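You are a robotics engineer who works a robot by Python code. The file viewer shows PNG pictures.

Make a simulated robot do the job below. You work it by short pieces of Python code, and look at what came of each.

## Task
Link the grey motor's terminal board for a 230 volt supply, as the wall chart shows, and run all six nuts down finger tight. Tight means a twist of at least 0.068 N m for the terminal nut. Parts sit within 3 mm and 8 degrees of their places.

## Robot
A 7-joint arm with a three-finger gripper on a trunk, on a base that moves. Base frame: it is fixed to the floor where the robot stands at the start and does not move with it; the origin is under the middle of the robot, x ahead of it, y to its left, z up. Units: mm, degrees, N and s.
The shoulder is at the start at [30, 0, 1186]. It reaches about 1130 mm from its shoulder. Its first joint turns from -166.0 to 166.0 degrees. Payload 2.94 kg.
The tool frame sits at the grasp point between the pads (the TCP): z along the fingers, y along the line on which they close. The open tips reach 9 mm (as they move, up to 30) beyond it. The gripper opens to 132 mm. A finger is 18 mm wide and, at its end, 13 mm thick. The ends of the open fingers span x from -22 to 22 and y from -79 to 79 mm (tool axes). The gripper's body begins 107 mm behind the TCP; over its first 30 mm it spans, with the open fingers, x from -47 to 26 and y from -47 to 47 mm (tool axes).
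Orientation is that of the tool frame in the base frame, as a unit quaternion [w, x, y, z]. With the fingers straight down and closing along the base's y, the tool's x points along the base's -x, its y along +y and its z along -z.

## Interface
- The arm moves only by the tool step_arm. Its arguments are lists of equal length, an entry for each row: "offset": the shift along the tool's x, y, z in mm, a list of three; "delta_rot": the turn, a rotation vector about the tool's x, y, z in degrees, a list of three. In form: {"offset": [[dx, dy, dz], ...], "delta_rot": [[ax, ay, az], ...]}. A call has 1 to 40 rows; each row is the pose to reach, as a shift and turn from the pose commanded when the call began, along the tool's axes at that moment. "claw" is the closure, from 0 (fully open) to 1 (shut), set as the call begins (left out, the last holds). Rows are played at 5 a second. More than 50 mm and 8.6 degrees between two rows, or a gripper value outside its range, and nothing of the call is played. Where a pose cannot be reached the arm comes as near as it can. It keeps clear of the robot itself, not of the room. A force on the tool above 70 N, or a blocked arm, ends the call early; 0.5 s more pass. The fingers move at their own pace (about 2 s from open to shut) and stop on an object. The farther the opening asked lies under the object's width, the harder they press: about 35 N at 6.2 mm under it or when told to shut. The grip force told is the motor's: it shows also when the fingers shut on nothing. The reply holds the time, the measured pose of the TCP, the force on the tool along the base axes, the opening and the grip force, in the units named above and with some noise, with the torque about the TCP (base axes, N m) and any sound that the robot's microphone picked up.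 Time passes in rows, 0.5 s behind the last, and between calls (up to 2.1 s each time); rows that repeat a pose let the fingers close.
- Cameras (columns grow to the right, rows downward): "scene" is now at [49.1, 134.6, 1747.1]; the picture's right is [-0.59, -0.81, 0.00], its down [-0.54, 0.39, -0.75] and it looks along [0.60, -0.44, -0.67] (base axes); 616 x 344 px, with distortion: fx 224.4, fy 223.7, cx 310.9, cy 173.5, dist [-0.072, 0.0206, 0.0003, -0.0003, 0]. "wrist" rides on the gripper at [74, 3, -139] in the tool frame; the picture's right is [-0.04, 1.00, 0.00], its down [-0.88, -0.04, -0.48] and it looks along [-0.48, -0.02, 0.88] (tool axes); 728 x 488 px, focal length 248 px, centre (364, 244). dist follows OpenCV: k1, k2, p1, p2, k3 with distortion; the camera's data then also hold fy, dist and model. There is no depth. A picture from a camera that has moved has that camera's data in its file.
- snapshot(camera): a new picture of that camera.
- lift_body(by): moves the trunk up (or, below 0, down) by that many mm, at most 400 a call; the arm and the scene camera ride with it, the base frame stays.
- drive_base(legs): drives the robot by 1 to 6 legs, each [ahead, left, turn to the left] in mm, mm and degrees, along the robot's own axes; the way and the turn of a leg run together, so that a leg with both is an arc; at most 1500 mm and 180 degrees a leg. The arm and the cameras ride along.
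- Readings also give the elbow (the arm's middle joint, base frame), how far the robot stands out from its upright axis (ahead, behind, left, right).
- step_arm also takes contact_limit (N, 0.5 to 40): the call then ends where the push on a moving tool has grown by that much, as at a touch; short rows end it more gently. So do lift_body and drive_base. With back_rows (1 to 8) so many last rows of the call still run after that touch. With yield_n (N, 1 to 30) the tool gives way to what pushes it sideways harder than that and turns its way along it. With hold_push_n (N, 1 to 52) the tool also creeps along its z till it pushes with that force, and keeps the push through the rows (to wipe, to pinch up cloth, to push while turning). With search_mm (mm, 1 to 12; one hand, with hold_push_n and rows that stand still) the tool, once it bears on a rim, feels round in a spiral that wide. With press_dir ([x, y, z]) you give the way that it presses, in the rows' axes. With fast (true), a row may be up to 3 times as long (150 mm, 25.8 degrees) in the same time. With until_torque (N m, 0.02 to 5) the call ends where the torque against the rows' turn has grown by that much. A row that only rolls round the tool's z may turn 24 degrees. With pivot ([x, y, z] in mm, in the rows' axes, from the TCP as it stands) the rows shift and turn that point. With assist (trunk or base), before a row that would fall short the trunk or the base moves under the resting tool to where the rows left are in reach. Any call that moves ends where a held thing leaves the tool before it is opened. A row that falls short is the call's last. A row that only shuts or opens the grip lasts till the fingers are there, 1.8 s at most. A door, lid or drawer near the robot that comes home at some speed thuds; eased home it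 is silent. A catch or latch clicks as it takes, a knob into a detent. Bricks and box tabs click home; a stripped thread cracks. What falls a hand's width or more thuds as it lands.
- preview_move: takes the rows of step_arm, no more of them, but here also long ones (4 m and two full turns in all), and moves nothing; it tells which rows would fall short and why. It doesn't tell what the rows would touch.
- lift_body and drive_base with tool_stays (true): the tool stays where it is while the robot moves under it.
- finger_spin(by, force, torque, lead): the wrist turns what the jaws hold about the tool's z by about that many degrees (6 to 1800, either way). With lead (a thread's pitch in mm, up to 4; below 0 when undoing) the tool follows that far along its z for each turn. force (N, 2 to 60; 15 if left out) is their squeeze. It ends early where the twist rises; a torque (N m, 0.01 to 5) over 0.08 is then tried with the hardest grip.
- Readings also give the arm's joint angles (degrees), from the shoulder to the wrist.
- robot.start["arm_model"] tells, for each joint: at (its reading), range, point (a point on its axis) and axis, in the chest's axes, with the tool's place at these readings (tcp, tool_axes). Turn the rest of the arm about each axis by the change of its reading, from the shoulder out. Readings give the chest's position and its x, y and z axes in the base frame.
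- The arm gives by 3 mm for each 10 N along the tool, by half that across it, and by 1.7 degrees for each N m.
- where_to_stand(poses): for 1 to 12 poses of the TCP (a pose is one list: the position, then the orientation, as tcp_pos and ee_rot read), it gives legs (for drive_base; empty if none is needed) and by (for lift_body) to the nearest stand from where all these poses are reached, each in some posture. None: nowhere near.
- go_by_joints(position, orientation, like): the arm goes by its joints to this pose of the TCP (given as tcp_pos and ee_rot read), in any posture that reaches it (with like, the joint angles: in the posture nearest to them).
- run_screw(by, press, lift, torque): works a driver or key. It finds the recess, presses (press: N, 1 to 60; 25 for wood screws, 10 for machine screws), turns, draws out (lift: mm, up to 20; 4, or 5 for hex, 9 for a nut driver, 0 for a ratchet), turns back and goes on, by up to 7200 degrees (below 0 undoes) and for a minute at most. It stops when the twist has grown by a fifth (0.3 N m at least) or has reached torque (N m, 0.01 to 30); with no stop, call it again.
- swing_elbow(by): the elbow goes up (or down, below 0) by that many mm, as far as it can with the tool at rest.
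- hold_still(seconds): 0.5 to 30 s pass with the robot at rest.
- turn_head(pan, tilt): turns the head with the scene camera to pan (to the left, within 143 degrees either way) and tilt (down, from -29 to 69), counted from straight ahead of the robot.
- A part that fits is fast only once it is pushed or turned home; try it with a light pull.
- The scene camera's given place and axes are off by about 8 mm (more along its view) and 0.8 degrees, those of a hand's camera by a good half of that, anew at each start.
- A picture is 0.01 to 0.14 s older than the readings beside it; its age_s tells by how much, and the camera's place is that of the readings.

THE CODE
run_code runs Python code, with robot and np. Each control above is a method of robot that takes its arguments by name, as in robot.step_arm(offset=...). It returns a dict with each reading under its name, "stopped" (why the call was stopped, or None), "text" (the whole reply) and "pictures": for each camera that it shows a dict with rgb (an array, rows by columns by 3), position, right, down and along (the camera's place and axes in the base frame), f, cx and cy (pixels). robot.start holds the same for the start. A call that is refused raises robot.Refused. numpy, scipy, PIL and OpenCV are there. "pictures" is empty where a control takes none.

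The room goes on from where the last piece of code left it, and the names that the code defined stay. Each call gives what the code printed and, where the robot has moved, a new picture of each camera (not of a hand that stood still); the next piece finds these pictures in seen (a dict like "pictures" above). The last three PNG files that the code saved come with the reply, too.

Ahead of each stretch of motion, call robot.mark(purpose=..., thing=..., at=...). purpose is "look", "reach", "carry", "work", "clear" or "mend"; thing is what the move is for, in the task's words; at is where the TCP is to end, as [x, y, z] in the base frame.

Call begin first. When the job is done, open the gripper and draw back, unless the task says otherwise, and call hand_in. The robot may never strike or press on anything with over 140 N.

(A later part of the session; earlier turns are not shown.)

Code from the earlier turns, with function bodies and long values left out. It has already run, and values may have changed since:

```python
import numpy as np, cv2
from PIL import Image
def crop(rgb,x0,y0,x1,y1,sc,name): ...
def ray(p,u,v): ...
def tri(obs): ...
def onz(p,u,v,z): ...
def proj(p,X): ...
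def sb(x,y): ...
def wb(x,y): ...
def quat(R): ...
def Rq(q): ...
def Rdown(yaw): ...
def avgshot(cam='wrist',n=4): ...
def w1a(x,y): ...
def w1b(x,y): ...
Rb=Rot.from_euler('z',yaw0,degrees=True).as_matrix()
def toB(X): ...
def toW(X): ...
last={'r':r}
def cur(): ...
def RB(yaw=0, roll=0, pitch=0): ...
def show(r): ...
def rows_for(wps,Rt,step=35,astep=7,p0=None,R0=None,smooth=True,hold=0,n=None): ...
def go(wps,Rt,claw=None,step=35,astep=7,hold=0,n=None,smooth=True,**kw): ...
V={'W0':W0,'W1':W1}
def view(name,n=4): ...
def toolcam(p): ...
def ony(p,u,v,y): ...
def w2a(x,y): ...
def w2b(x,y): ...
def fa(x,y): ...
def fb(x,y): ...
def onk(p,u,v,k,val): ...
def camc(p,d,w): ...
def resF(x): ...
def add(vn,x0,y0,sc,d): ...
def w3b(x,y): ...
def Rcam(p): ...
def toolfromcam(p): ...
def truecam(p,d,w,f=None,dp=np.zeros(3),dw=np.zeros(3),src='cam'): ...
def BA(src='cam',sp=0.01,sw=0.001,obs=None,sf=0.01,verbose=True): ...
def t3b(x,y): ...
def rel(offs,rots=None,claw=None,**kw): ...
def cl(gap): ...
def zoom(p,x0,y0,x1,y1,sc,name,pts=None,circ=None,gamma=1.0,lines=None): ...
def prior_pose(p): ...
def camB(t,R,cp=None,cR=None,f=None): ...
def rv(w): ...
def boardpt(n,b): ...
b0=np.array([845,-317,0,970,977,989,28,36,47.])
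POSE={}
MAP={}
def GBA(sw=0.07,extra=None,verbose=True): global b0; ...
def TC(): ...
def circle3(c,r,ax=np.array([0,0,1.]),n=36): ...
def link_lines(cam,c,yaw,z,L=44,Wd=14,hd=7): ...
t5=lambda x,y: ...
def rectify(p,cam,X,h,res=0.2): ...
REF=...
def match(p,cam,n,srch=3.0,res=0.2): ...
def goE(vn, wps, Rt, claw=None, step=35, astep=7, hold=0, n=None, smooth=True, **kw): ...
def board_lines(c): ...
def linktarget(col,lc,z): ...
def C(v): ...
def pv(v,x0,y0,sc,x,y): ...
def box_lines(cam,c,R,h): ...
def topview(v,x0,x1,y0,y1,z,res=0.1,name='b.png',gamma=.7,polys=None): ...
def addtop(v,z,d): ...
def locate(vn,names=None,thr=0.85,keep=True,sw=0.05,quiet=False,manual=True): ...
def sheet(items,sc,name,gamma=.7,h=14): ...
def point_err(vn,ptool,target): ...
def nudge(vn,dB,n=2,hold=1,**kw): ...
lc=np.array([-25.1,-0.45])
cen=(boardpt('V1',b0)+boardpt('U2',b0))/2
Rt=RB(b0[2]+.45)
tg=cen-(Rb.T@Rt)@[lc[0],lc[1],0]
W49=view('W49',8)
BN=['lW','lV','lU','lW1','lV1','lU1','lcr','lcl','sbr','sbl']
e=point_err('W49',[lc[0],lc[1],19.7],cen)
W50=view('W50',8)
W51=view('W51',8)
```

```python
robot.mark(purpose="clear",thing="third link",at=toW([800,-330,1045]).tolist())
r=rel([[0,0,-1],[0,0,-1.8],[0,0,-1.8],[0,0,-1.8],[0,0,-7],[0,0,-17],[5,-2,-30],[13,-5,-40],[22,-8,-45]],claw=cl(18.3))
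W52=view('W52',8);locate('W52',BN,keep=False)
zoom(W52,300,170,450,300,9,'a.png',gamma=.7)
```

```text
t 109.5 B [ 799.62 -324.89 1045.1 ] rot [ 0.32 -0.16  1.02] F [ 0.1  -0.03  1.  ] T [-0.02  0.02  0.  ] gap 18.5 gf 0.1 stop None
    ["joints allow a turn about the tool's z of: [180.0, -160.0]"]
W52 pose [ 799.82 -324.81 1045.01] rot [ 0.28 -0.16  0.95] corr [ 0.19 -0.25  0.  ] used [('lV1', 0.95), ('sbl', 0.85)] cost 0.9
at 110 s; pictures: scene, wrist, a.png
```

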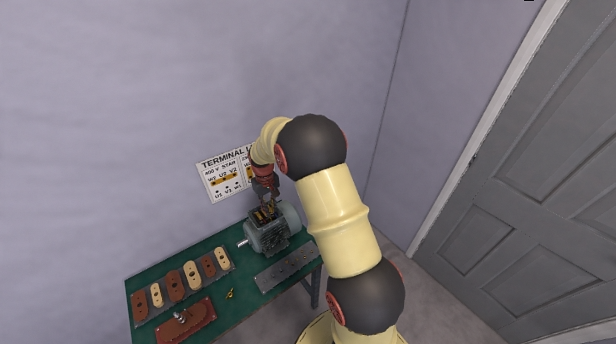

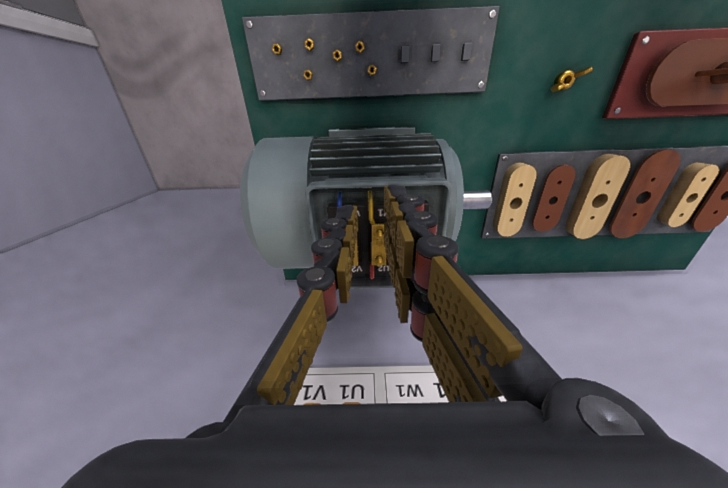

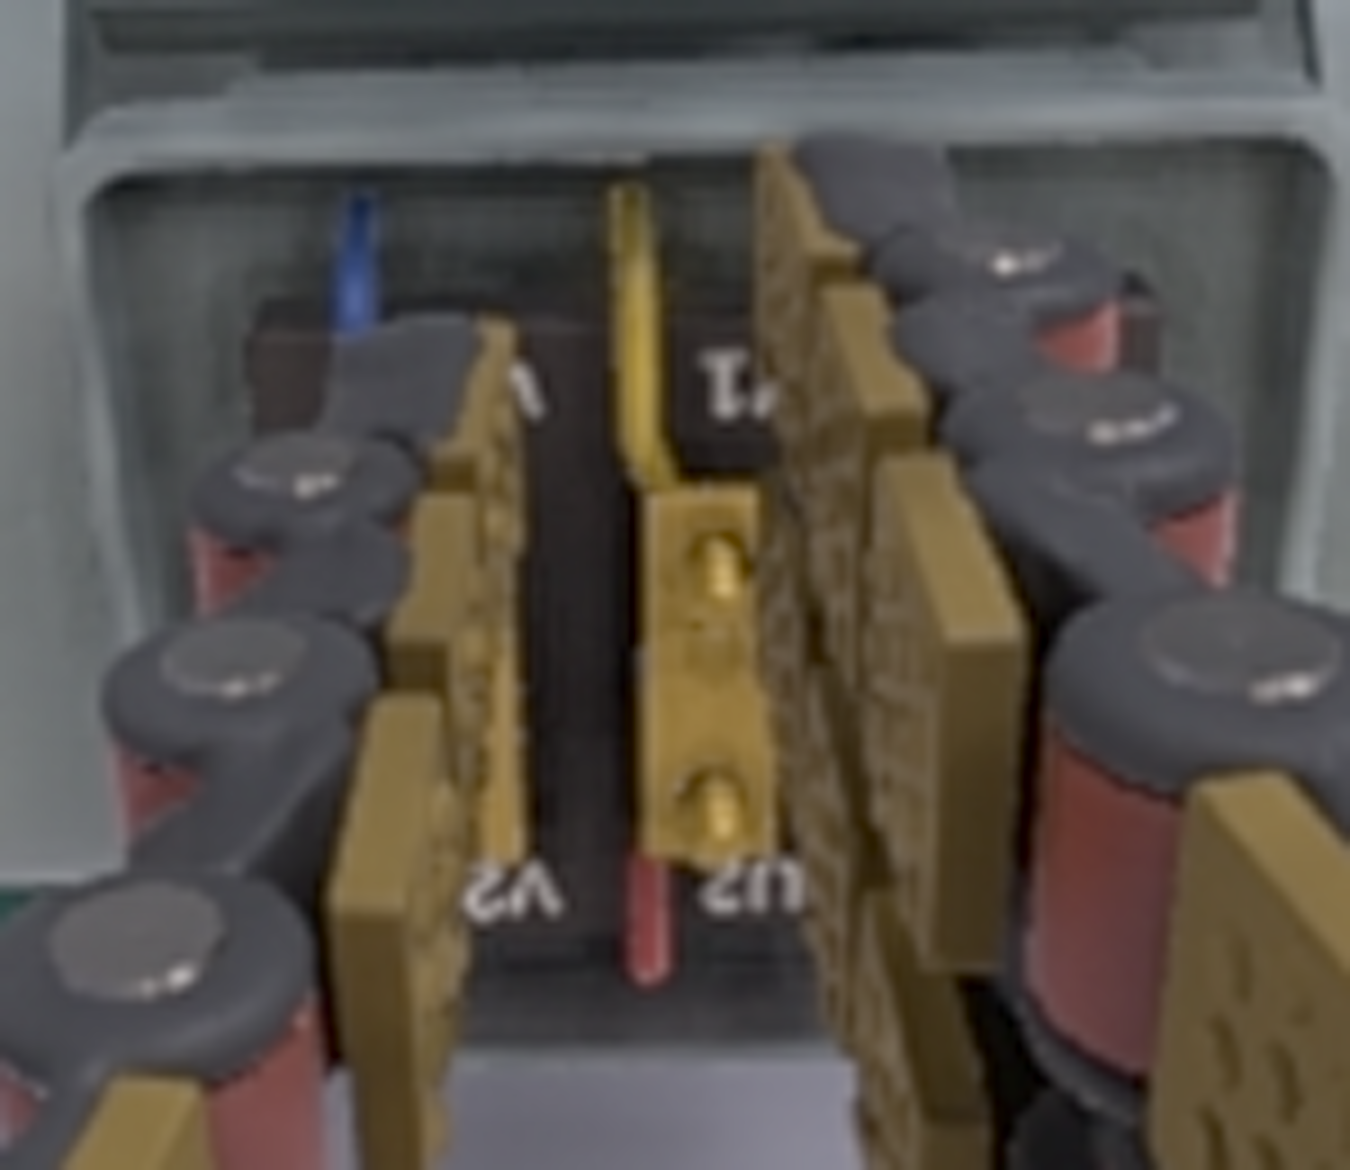

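```python
import time
NUTS=['n1','n2','n3','n4','n5','n6']
rows=[]
for v in['W3','W5','W37','W6']:
    ims=[]
    for n in NUTS:
        I=rectify(V[v],C(v),MAP[n],(9,9),0.075);I=(np.clip(I/255,0,1)**.7*255).astype(np.uint8).copy()
        cv2.circle(I,(120,120),int(5/.075),(0,255,255),1);cv2.putText(I,v+' '+n,(2,12),0,.45,(255,255,0),1);ims.append(I)
    rows.append(np.concatenate(ims,1))
Image.fromarray(np.concatenate(rows,0)).save('a.png')
print('wall', [onz(C('W6'),u,v_,764.8) for u,v_ in[(560,266),(680,256)]])
```

```text
wall [array([1047.22,   83.51,  764.8 ]), array([1031.39,  303.08,  764.8 ])]
at 110 s; pictures: a.png
```

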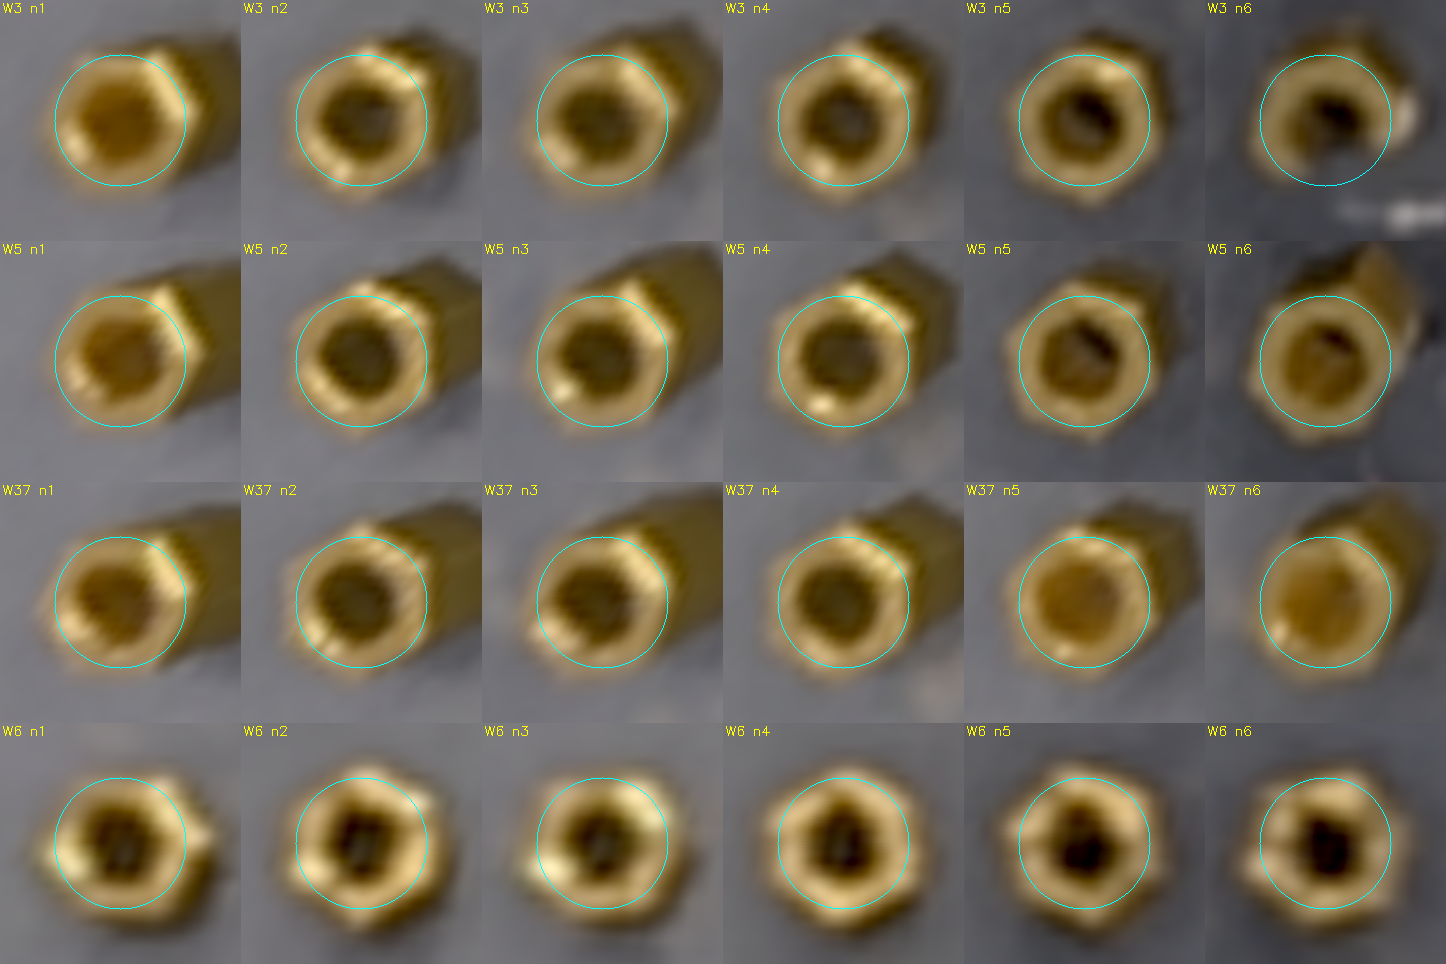

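```python
def brass(I): return np.clip((I[...,0]-I[...,2])/60,0,1)*np.clip((I[...,0]-70)/50,0,1)
def hexpts(c,yaw,af=10.):
    a=np.radians(yaw+np.arange(6)*60);return np.c_[c[0]+af/2/np.cos(np.pi/6)*np.cos(a),c[1]+af/2/np.cos(np.pi/6)*np.sin(a),np.full(6,c[2])]
def hexangle(v,X,cam=None):
    I=rectify(V[v],cam or C(v),X,(8,8),0.1);m=brass(I)
    g=np.arange(-8,8.001,.1);xx,yy=np.meshgrid(g,g,indexing='ij');rr=np.hypot(xx,yy);th=np.arctan2(yy,xx)
    w=np.exp(-((rr-5.5)/.45)**2);z=(m*w*np.exp(6j*th)).sum()/w.sum();return z
NY={}
for n in NUTS:
    zs=[hexangle(v,MAP[n]) for v in['W3','W4','W5','W37','W38','W6','W33'] if not(n=='n6' and v in('W3','W4'))]
    NY[n]=np.degrees(np.angle(np.sum(zs)))/6;print(n,NY[n].round(1),[round(np.degrees(np.angle(z))/6) for z in zs])
def rectdist(p,x0,x1,y0,y1): return np.hypot(max(x0-p[0],0,p[0]-x1),max(y0-p[1],0,p[1]-y1))
def clearance(c,yaw,others,pp,pt):
    R=(Rb.T@RB(yaw))[:2,:2];out=[]
    for o_,r_ in others:
        p=R.T@(np.array(o_[:2])-np.array(c[:2]));out.append(min(rectdist(p,-22.4,22.4,pp,pp+13),rectdist(p,-9.2,9.2,-pt-13,-pt))-r_)
    return min(out) if out else 99
left=list(NUTS)
for n in['n6','n5','n4','n3','n2','n1']:
    left.remove(n);oth=[(MAP[m],5.8) for m in left]+[((666.5,-273.5),6.5),((675.5,-273.5),6.5),(MAP['sfr'],3.7),(MAP['sbr'],3.7)]
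    print(n,[(round(NY[n]+k*60),round(clearance(MAP[n],NY[n]+k*60,oth,8.5,8.5),1)) for k in(-2,-1,0,1,2)])
```

```text
n1 -28.6 [-29, 29, -30, -29, -28, -27, -26]
n2 0.3 [0, 0, 0, 0, 0, 0, 2]
n3 -21.0 [-20, -23, -22, -22, -19, -22, -19]
n4 -1.5 [-3, -2, -1, -1, -2, 0, -1]
n5 11.8 [13, 11, 12, 13, 12, 11, 12]
n6 -17.3 [-18, -19, -17, -15, -19]
n6 [(-137, np.float64(9.3)), (-77, np.float64(-0.0)), (-17, np.float64(3.8)), (43, np.float64(1.0)), (103, np.float64(-0.0))]
n5 [(-108, np.float64(-2.4)), (-48, np.float64(12.7)), (12, np.float64(3.6)), (72, np.float64(10.8)), (132, np.float64(-0.5))]
n4 [(-122, np.float64(7.8)), (-62, np.float64(11.1)), (-2, np.float64(8.1)), (58, np.float64(15.7)), (118, np.float64(0.4))]
n3 [(-141, np.float64(6.7)), (-81, np.float64(3.6)), (-21, np.float64(11.7)), (39, np.float64(-2.6)), (99, np.float64(3.5))]
n2 [(-120, np.float64(7.2)), (-60, np.float64(23.8)), (0, np.float64(15.4)), (60, np.float64(20.2)), (120, np.float64(10.6))]
n1 [(-149, np.float64(12.5)), (-89, np.float64(18.2)), (-29, np.float64(14.6)), (31, np.float64(23.1)), (91, np.float64(6.0))]
at 110 s; pictures: none, as the robot has not moved
```

```python
def nutpose(n,yaw,z,off=(0,0.0)):
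    t=MAP[n]-(Rb.T@RB(yaw))@[off[0],off[1],0];t[2]=z;return t
tg=nutpose('n6',-17.3,815)
robot.mark(purpose="reach",thing="first nut",at=toW([tg[0],tg[1],800.6]).tolist())
r=goE('W52',[[740,-322,1040],[tg[0],tg[1],960],tg],RB(-17.3),step=45,hold=1)
A1=view('A1',8);locate('A1',['sbr','sbl','sfr','sfl'],keep=False)
zoom(A1,320,165,440,265,11,'a.png',gamma=.7,lines=[proj(C('A1'),hexpts(MAP['n6'],-17.3)),proj(C('A1'),hexpts(MAP['n5'],11.8))])
```

```text
t 112.0 B [ 685.14 -318.9   816.4 ] rot [  0.24   0.08 -17.49] F [ 0.74 -1.04  1.  ] T [ 0.01 -0.01  0.05] gap 18.5 gf 0.0 stop None
    ["joints allow a turn about the tool's z of: [160.0, -180.0]"]
A1 pose [ 685.54 -318.65  816.34] rot [  0.15   0.08 -17.39] corr [ 0.55 -0.47 -0.06] used [('sbr', 0.93), ('sfr', 0.98)] cost 2.9
at 112 s; pictures: scene, wrist, a.png
```

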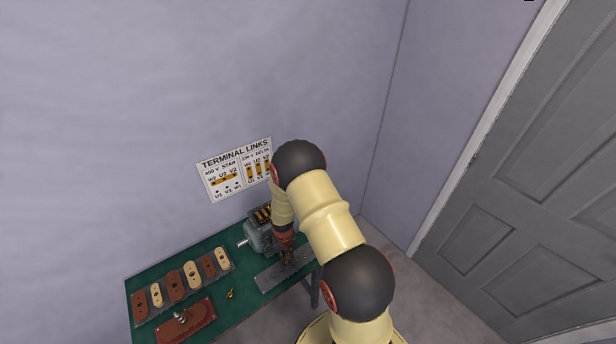

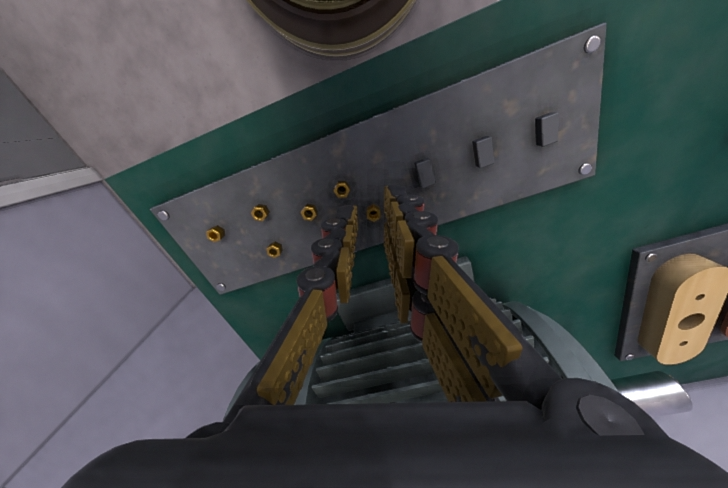

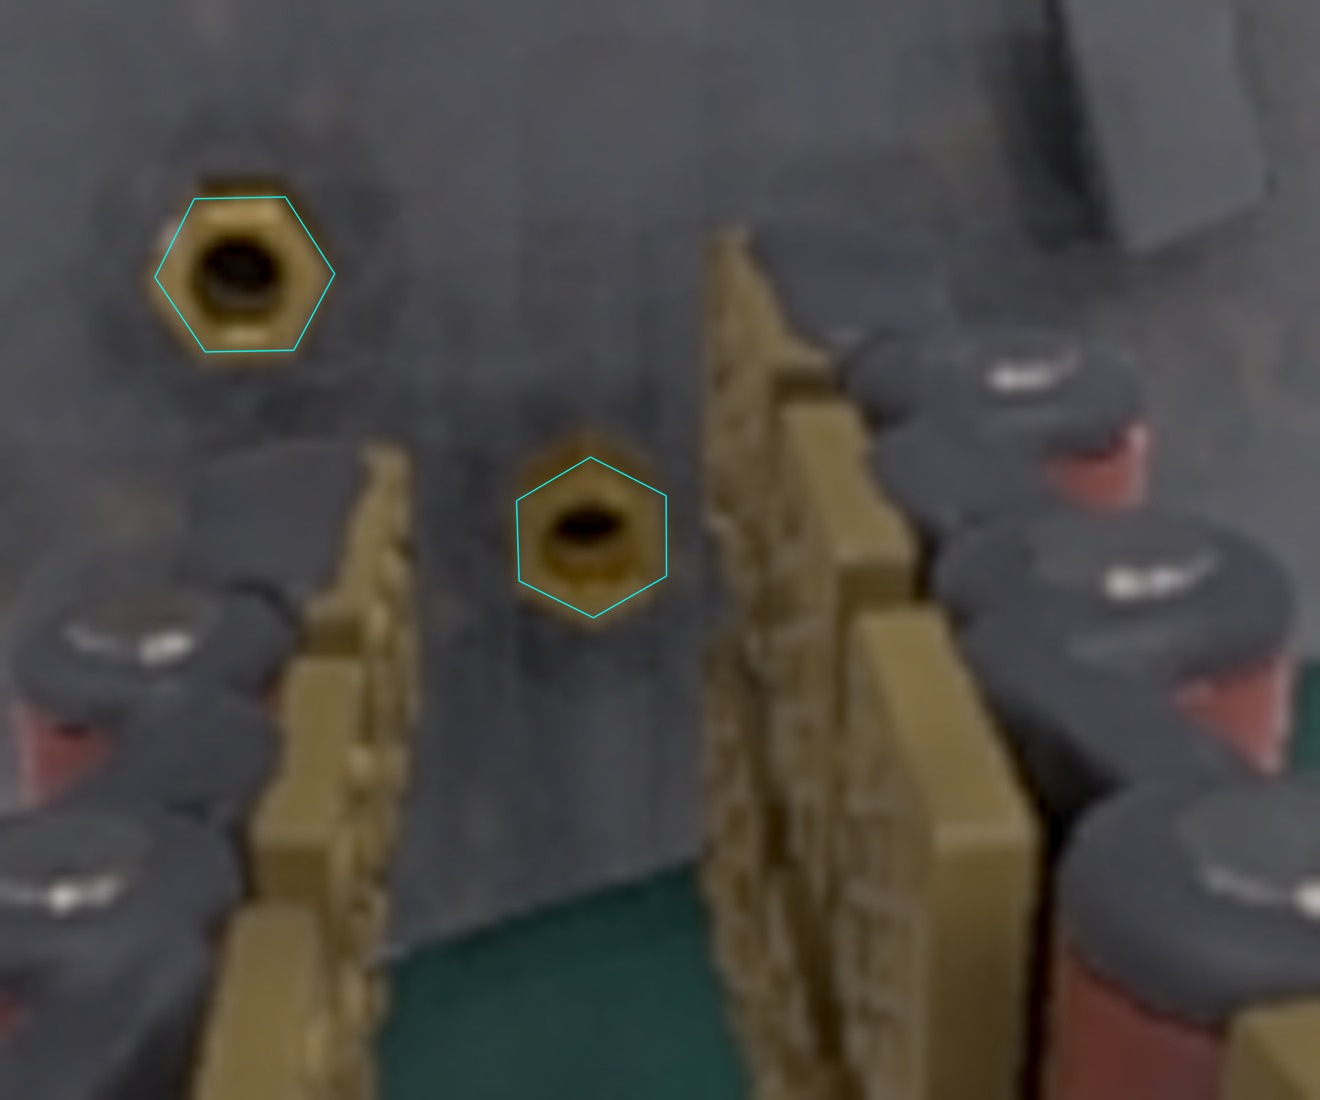

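```python
def intool(vn,X): t,R=POSE[vn];return R.T@(np.asarray(X)-t)
p=intool('A1',MAP['n6'])+[-.2,-.2,0];print(p)
d=np.array([p[0],p[1]-0.3,p[2]-17.4])
r=rel([d*[.7,.7,.3],d*[1,1,.65],d*[1,1,.9],d,d])
A2=view('A2',8);locate('A2',['sbr','sbl','sfr','sfl'],keep=False);print(intool('A2',MAP['n6']))
zoom(A2,335,180,410,250,16,'a.png',gamma=.6,lines=[proj(TC(),hexpts([0,0,17.5],0))])
```

```text
[-1.92  2.14 33.21]
t 113.0 B [ 689.54 -315.17  800.5 ] rot [  0.15   0.21 -17.38] F [-0.25  0.59  0.1 ] T [-0.   -0.01  0.02] gap 18.5 gf 0.0 stop None
    ["joints allow a turn about the tool's z of: [160.0, -180.0]"]
A2 pose [ 688.81 -315.37  799.6 ] rot [  0.12   0.2  -17.32] corr [-0.74 -0.28 -0.23] used [('sbr', 0.87), ('sfr', 0.95), ('sfl', 0.85)] cost 4.0
[ 0.41 -1.71 16.47]
at 113 s; pictures: scene, wrist, a.png
```

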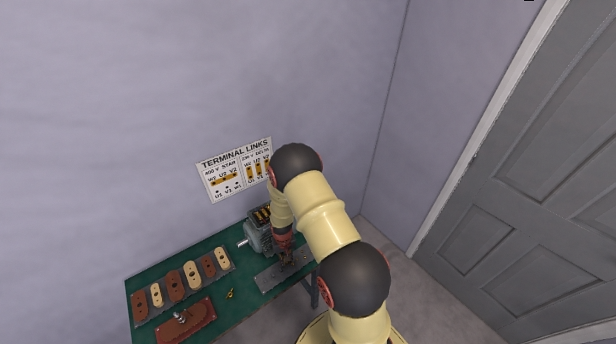

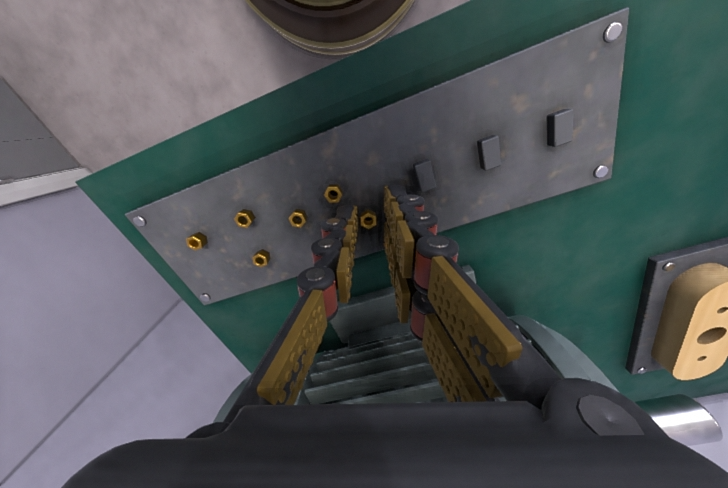

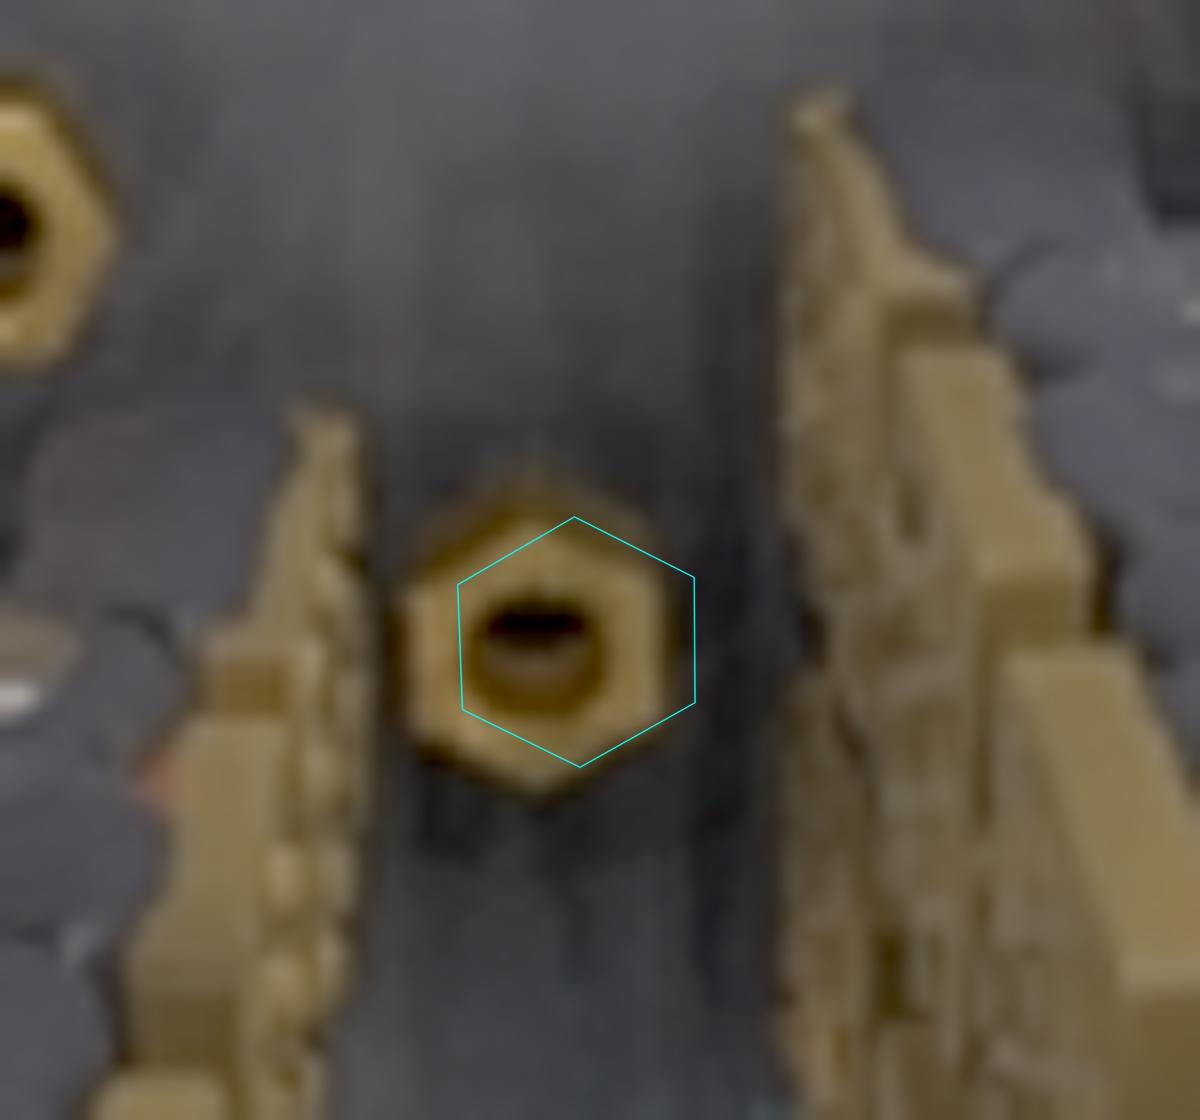

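```python
r=rel([[0,-1.5,-0.5]]*2)
r=rel([[0,0,0]]*2,claw=cl(5.0))
r=robot.hold_still(seconds=0.5);last['r']=r;show(r)
A3=view('A3',8);locate('A3',['sbr','sbl','sfr','sfl'],keep=False);print(intool('A3',MAP['n6']))
zoom(A3,335,180,410,250,16,'a.png',gamma=.6,lines=[proj(TC(),hexpts([0,0,17.2],0))])
```

```text
t 113.5 B [ 688.62 -316.57  799.6 ] rot [  0.24   0.08 -17.38] F [-0.34  1.35 -1.3 ] T [-0.01 -0.01 -0.01] gap 18.5 gf 0.1 stop None
    ["joints allow a turn about the tool's z of: [160.0, -180.0]"]
t 114.5 B [ 688.2  -316.56  800.1 ] rot [  0.15   0.21 -17.38] F [0.36 0.52 0.1 ] T [ 0.01 -0.01 -0.02] gap 7.9 gf 8.0 stop None
    ['mean force: [-0.14, 0.06, 0.16]', "joints allow a turn about the tool's z of: [160.0, -180.0]"]
t 115.0 B [ 688.11 -316.53  800.1 ] rot [  0.15   0.21 -17.38] F [-0.41  0.01 -0.1 ] T [0.02 0.01 0.05] gap 7.9 gf 8.1 stop None
    ['mean force: [-0.03, 0.2, -0.24]']
A3 pose [ 688.48 -316.96  800.56] rot [  0.09   0.21 -17.33] corr [ 0.43 -0.55  0.19] used [('sbr', 0.95), ('sfr', 0.96)] cost 1.9
[ 0.57 -0.09 17.43]
at 115 s; pictures: scene, wrist, a.png
```

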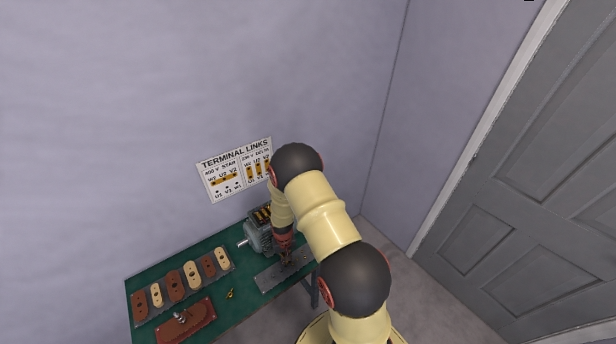

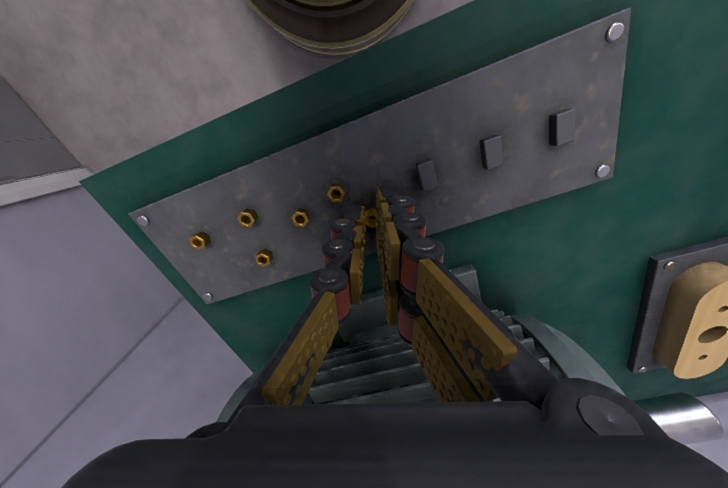

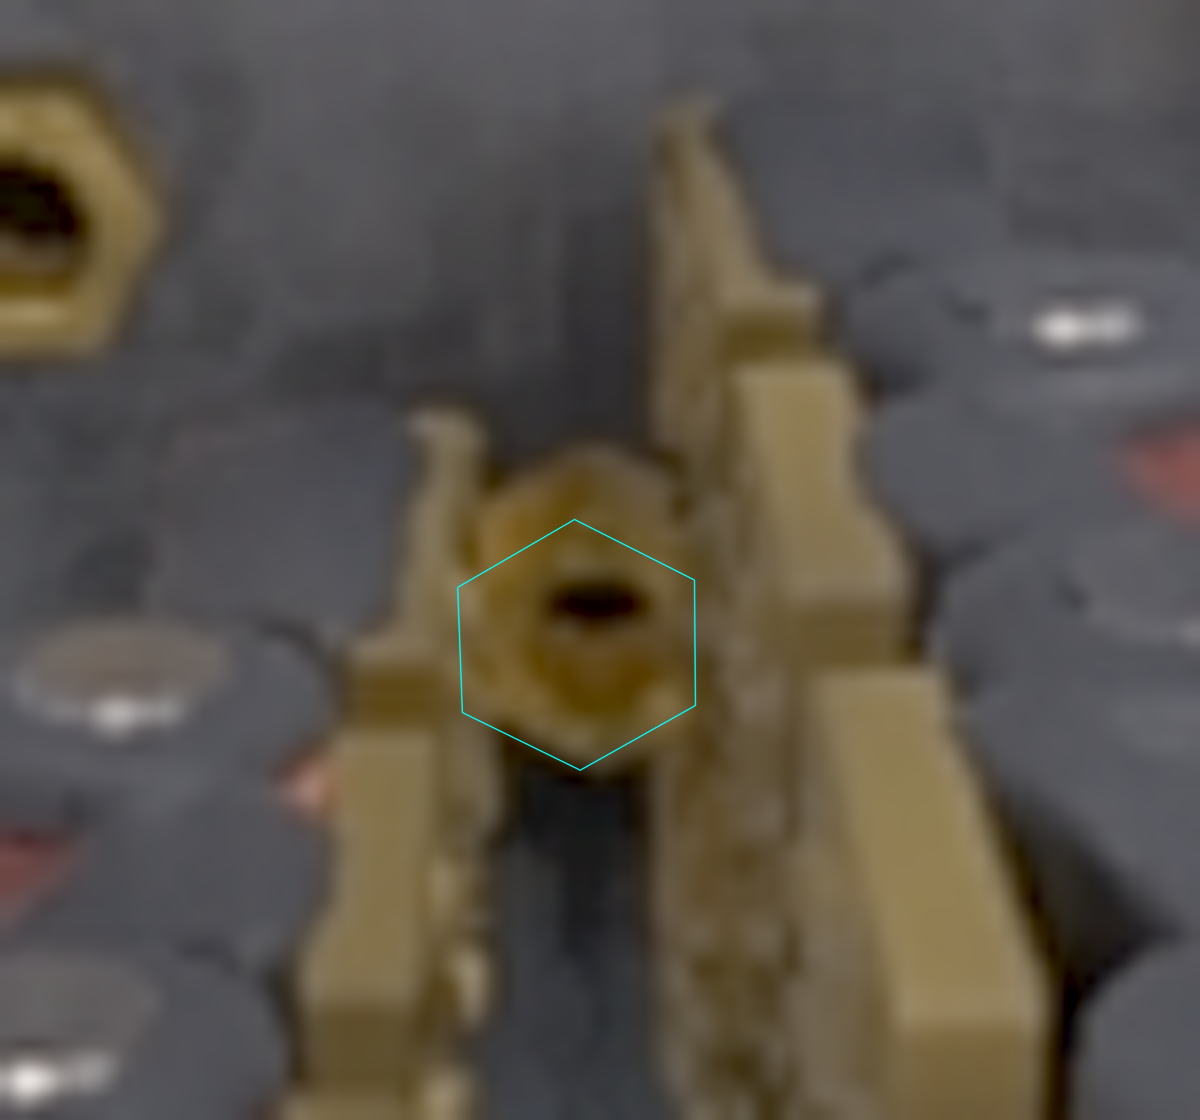

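```python
NO=np.array([0.2,0.85])
def studpose(st,yaw,z):
    t=boardpt(st,b0)-(Rb.T@RB(yaw))@[NO[0],NO[1],0];t[2]=z;return t
tg=studpose('V1',25,1019);print(tg)
robot.mark(purpose="carry",thing="first nut onto stud V1",at=toW([tg[0],tg[1],1013]).tolist())
r=goE('A3',[[688.5,-317,900],[720,-317,1055],[tg[0],tg[1],1052],tg],RB(25),step=36,hold=2)
A4=view('A4',8);locate('A4',BN,keep=False)
print(point_err('A4',[NO[0],NO[1],25.4],boardpt('V1',b0)))
zoom(A4,295,150,445,280,9,'a.png',gamma=.7,lines=board_lines(C('A4'))+[proj(TC(),hexpts([NO[0],NO[1],17.4],0))])
zoom(A4,335,180,410,250,16,'b.png',gamma=.6,lines=[proj(TC(),hexpts([NO[0],NO[1],17.4],0))])
```

```text
[ 833.66 -316.94 1019.  ]
t 118.3 B [ 834.58 -316.19 1019.6 ] rot [-0.02 -0.11 24.96] F [ 0.87 -0.25 -0.2 ] T [ 0.01 -0.    0.02] gap 7.6 gf 8.4 stop None
    ['mean force: [0.08, -0.11, -0.67]', "joints allow a turn about the tool's z of: [200.0, -140.0]"]
A4 pose [ 834.77 -316.42 1018.74] rot [-0.03 -0.17 25.01] corr [-0.51 -0.28 -0.28] used [('lW', 0.97), ('lU', 0.9), ('lW1', 0.97)] cost 0.9
[-1.19 -0.52 -5.17]
at 118 s; pictures: scene, wrist, a.png, b.png
```

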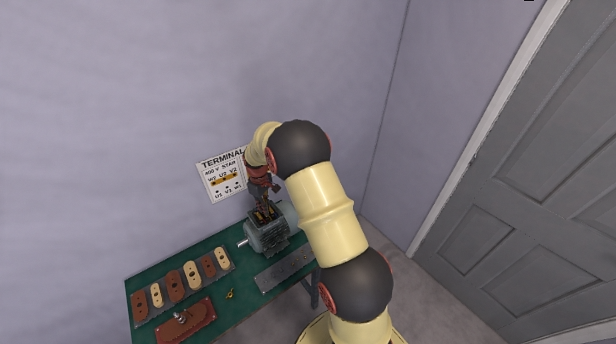

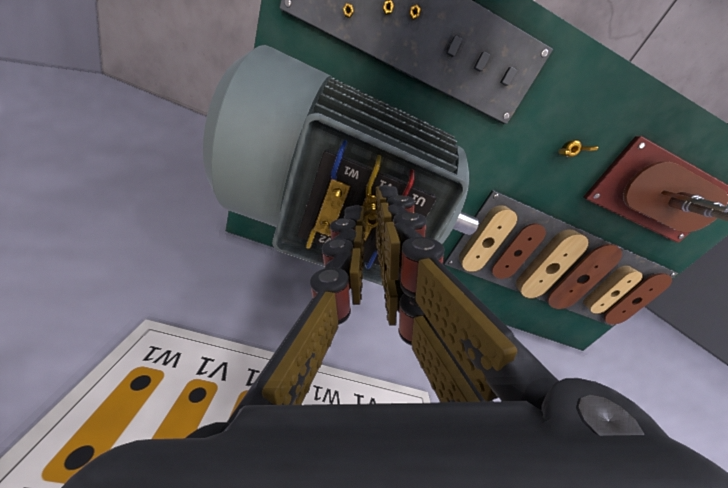

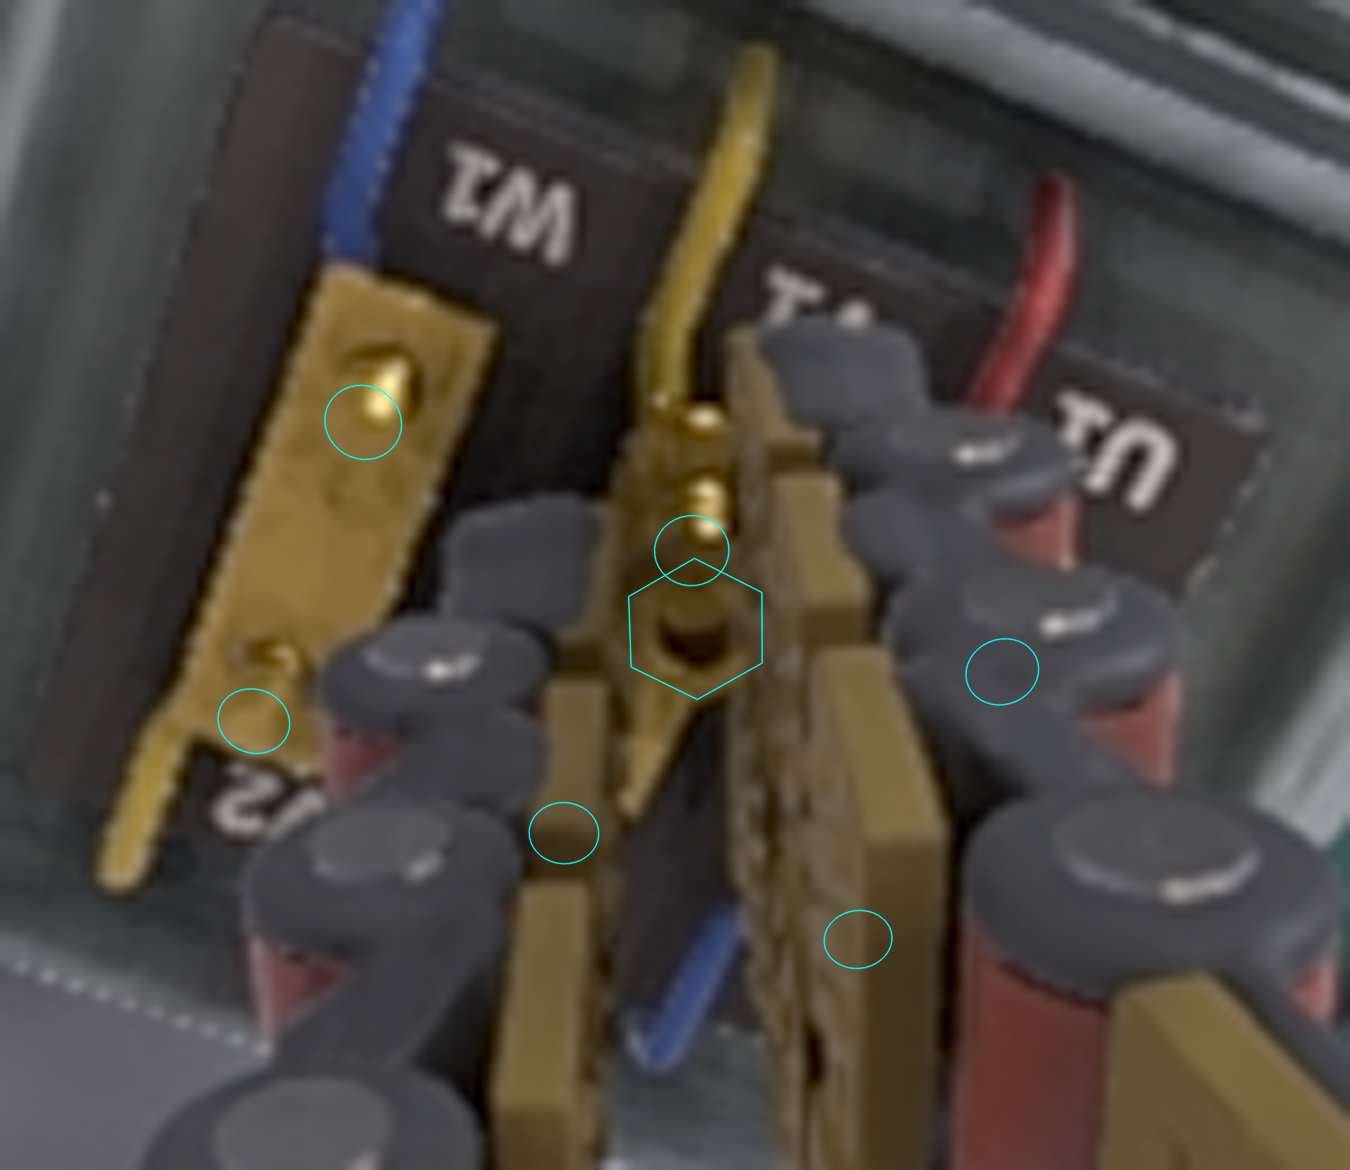

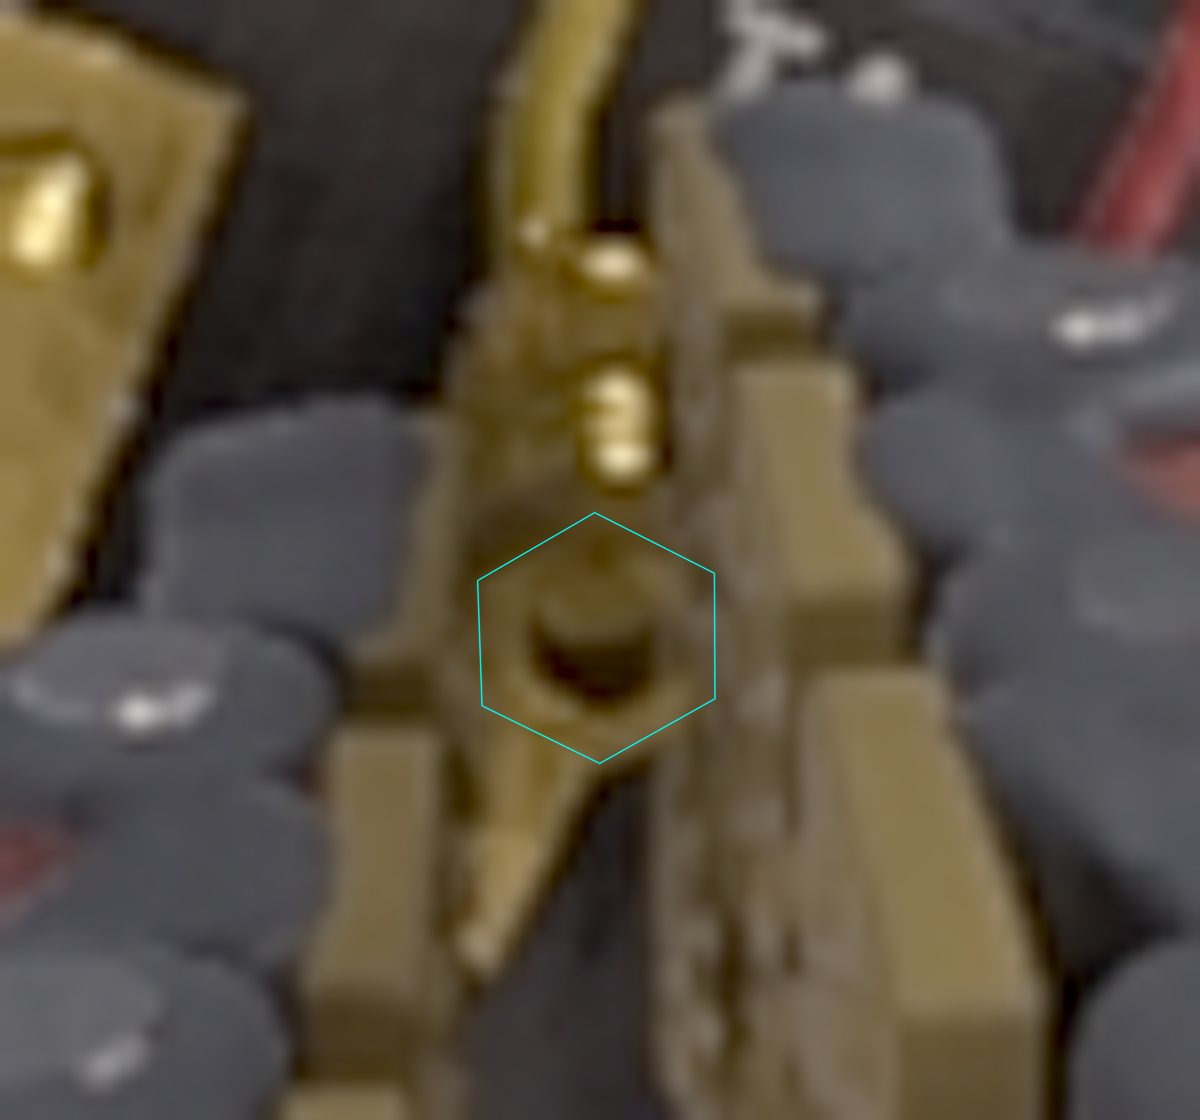

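```python
def nuterr(vn,st,zb=25.4): return point_err(vn,[NO[0],NO[1],zb],boardpt(st,b0))
e=nuterr('A4','V1');r=nudge('A4',[e[0],e[1],e[2]+1.6])
A5=view('A5',8);locate('A5',BN,keep=False);print(nuterr('A5','V1'))
```

```text
t 119.1 B [ 833.09 -317.74 1015.4 ] rot [-0.03 -0.23 24.96] F [-0.11 -0.38 -0.8 ] T [ 0.02  0.   -0.02] gap 7.6 gf 8.4 stop None
    ["joints allow a turn about the tool's z of: [200.0, -140.0]"]
A5 pose [ 833.01 -317.14 1014.95] rot [-0.04 -0.2  24.98] corr [-0.33  0.24  0.45] used [('lW', 0.97), ('lU', 0.88), ('lW1', 0.97), ('lcl', 0.88)] cost 41.1
[ 0.56  0.2  -1.37]
at 119 s; pictures: scene, wrist
```

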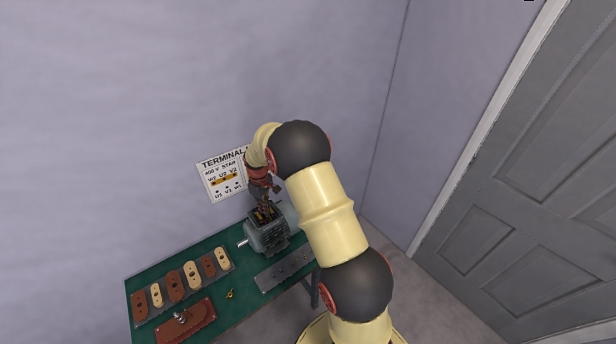

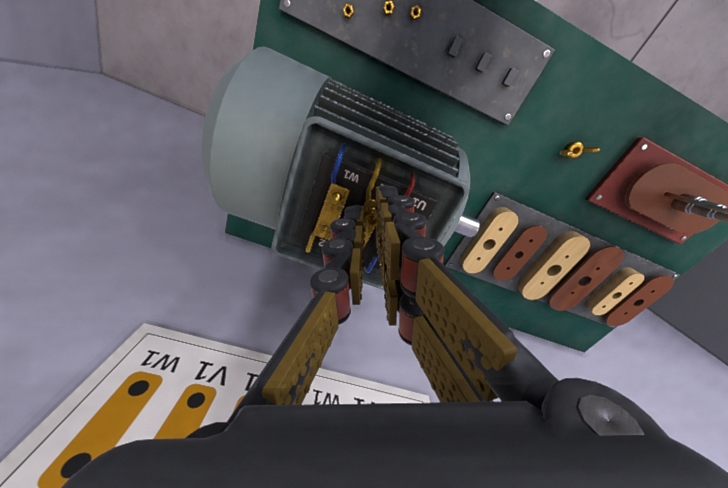

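```python
BN=['lW','lV','lU','lW1','lV1','lU1','sbr','sbl']
locate('A5',BN,keep=False);e=nuterr('A5','V1');print(e)
d=POSE['A5'][1].T@np.array([e[0]*.8,e[1]*.8,0])
r=rel([d+[0,0,z] for z in [0.3,1,1.7,2.4,3.1,3.8,4.5,5.2,6,7,8]],contact_limit=2.5)
A6=view('A6',8);locate('A6',BN,keep=False);print(nuterr('A6','V1'))
zoom(A6,335,180,410,250,16,'b.png',gamma=.6,lines=[proj(TC(),hexpts([NO[0],NO[1],17.4],0))])
```

```text
A5 pose [ 833.21 -317.15 1014.58] rot [-0.03 -0.2  24.93] corr [-0.13  0.23  0.09] used [('lW', 0.97), ('lU', 0.88), ('lW1', 0.97)] cost 0.2
[ 0.37  0.2  -1.01]
t 121.2 B [ 834.05 -315.83 1013.2 ] rot [-0.03 -0.23 24.96] F [ 2.03 -0.89  0.1 ] T [ 0.   -0.02  0.01] gap 7.6 gf 8.3 stop stopped in row 8: the force on the tool changed by as much as was asked; the commanded pose now lies on the row's line, as far along as the tool got
    ["joints allow a turn about the tool's z of: [200.0, -140.0]", "stopped in row 8: the force on the tool changed by as much as was asked; the commanded pose now lies on the row's line, as far along as the tool got"]
A6 pose [ 833.89 -316.56 1011.71] rot [-0.07 -0.22 24.98] corr [-0.19 -0.21 -0.54] used [('lW', 0.97), ('lU', 0.92), ('lW1', 0.97), ('lU1', 0.86)] cost 1.4
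[-0.33 -0.37  1.86]
at 121 s; pictures: scene, wrist, b.png
```

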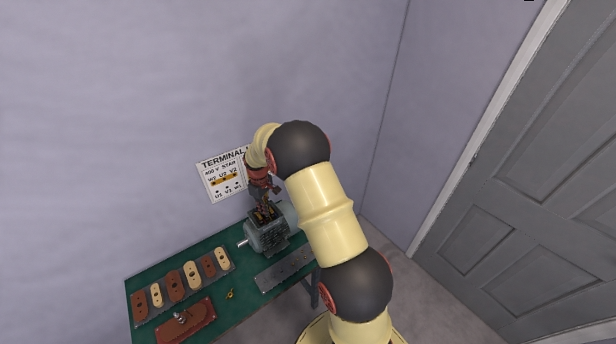

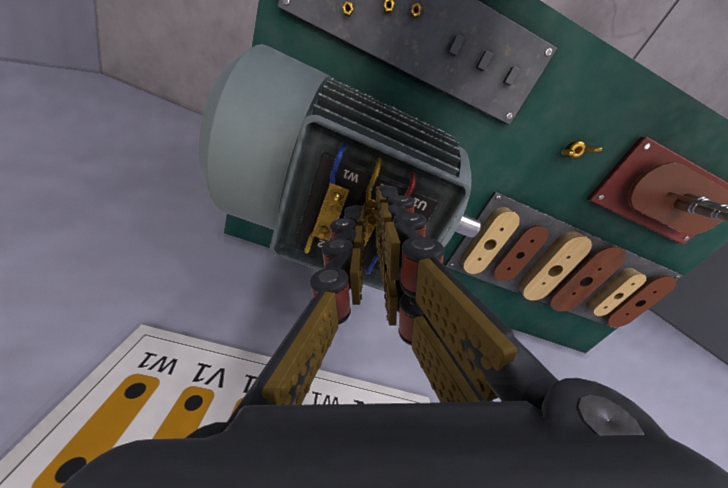

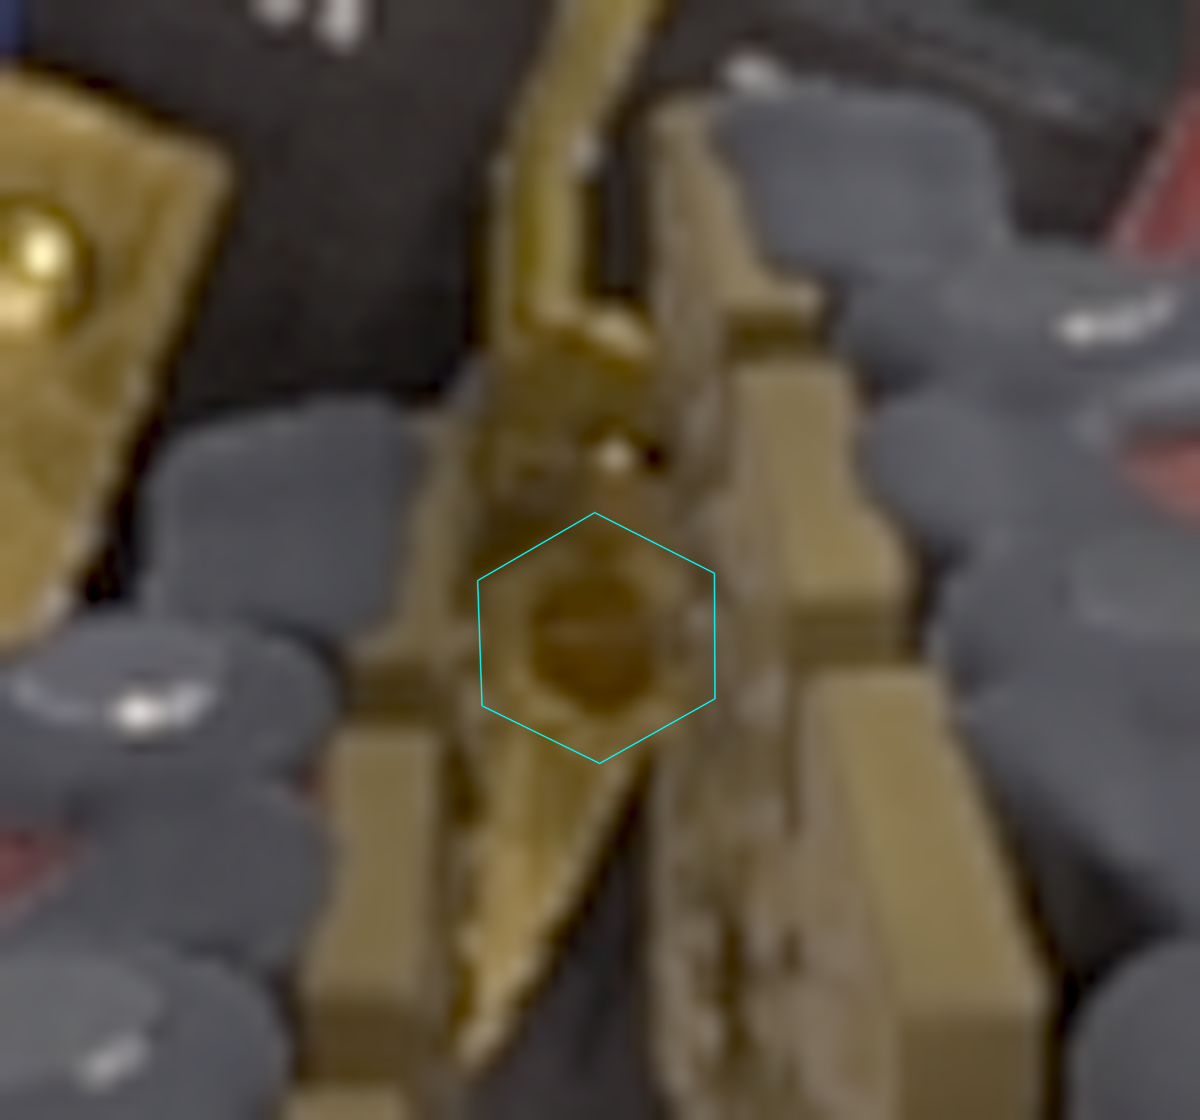

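```python
r=rel([[0,0,0]]*8,hold_push_n=3)
A7=view('A7',8);locate('A7',BN,keep=False);print(nuterr('A7','V1'))
zoom(A7,335,180,410,250,16,'b.png',gamma=.6,lines=[proj(TC(),hexpts([NO[0],NO[1],17.4],0))])
```

```text
t 123.0 B [ 834.34 -316.64 1008.3 ] rot [-0.05 -0.34 24.96] F [ 2.94 -0.63  3.3 ] T [-0.04 -0.08 -0.03] gap 7.6 gf 8.5 stop None
    ['mean force: [2.75, -0.48, 1.73]', "joints allow a turn about the tool's z of: [200.0, -140.0]"]
A7 pose [ 834.22 -317.02 1007.31] rot [-0.1  -0.36 24.94] corr [-0.12 -0.41  0.08] used [('lW', 0.98), ('lU', 0.94), ('lW1', 0.97), ('lU1', 0.91)] cost 0.5
[-0.72  0.08  6.26]
at 123 s; pictures: scene, wrist, b.png
```

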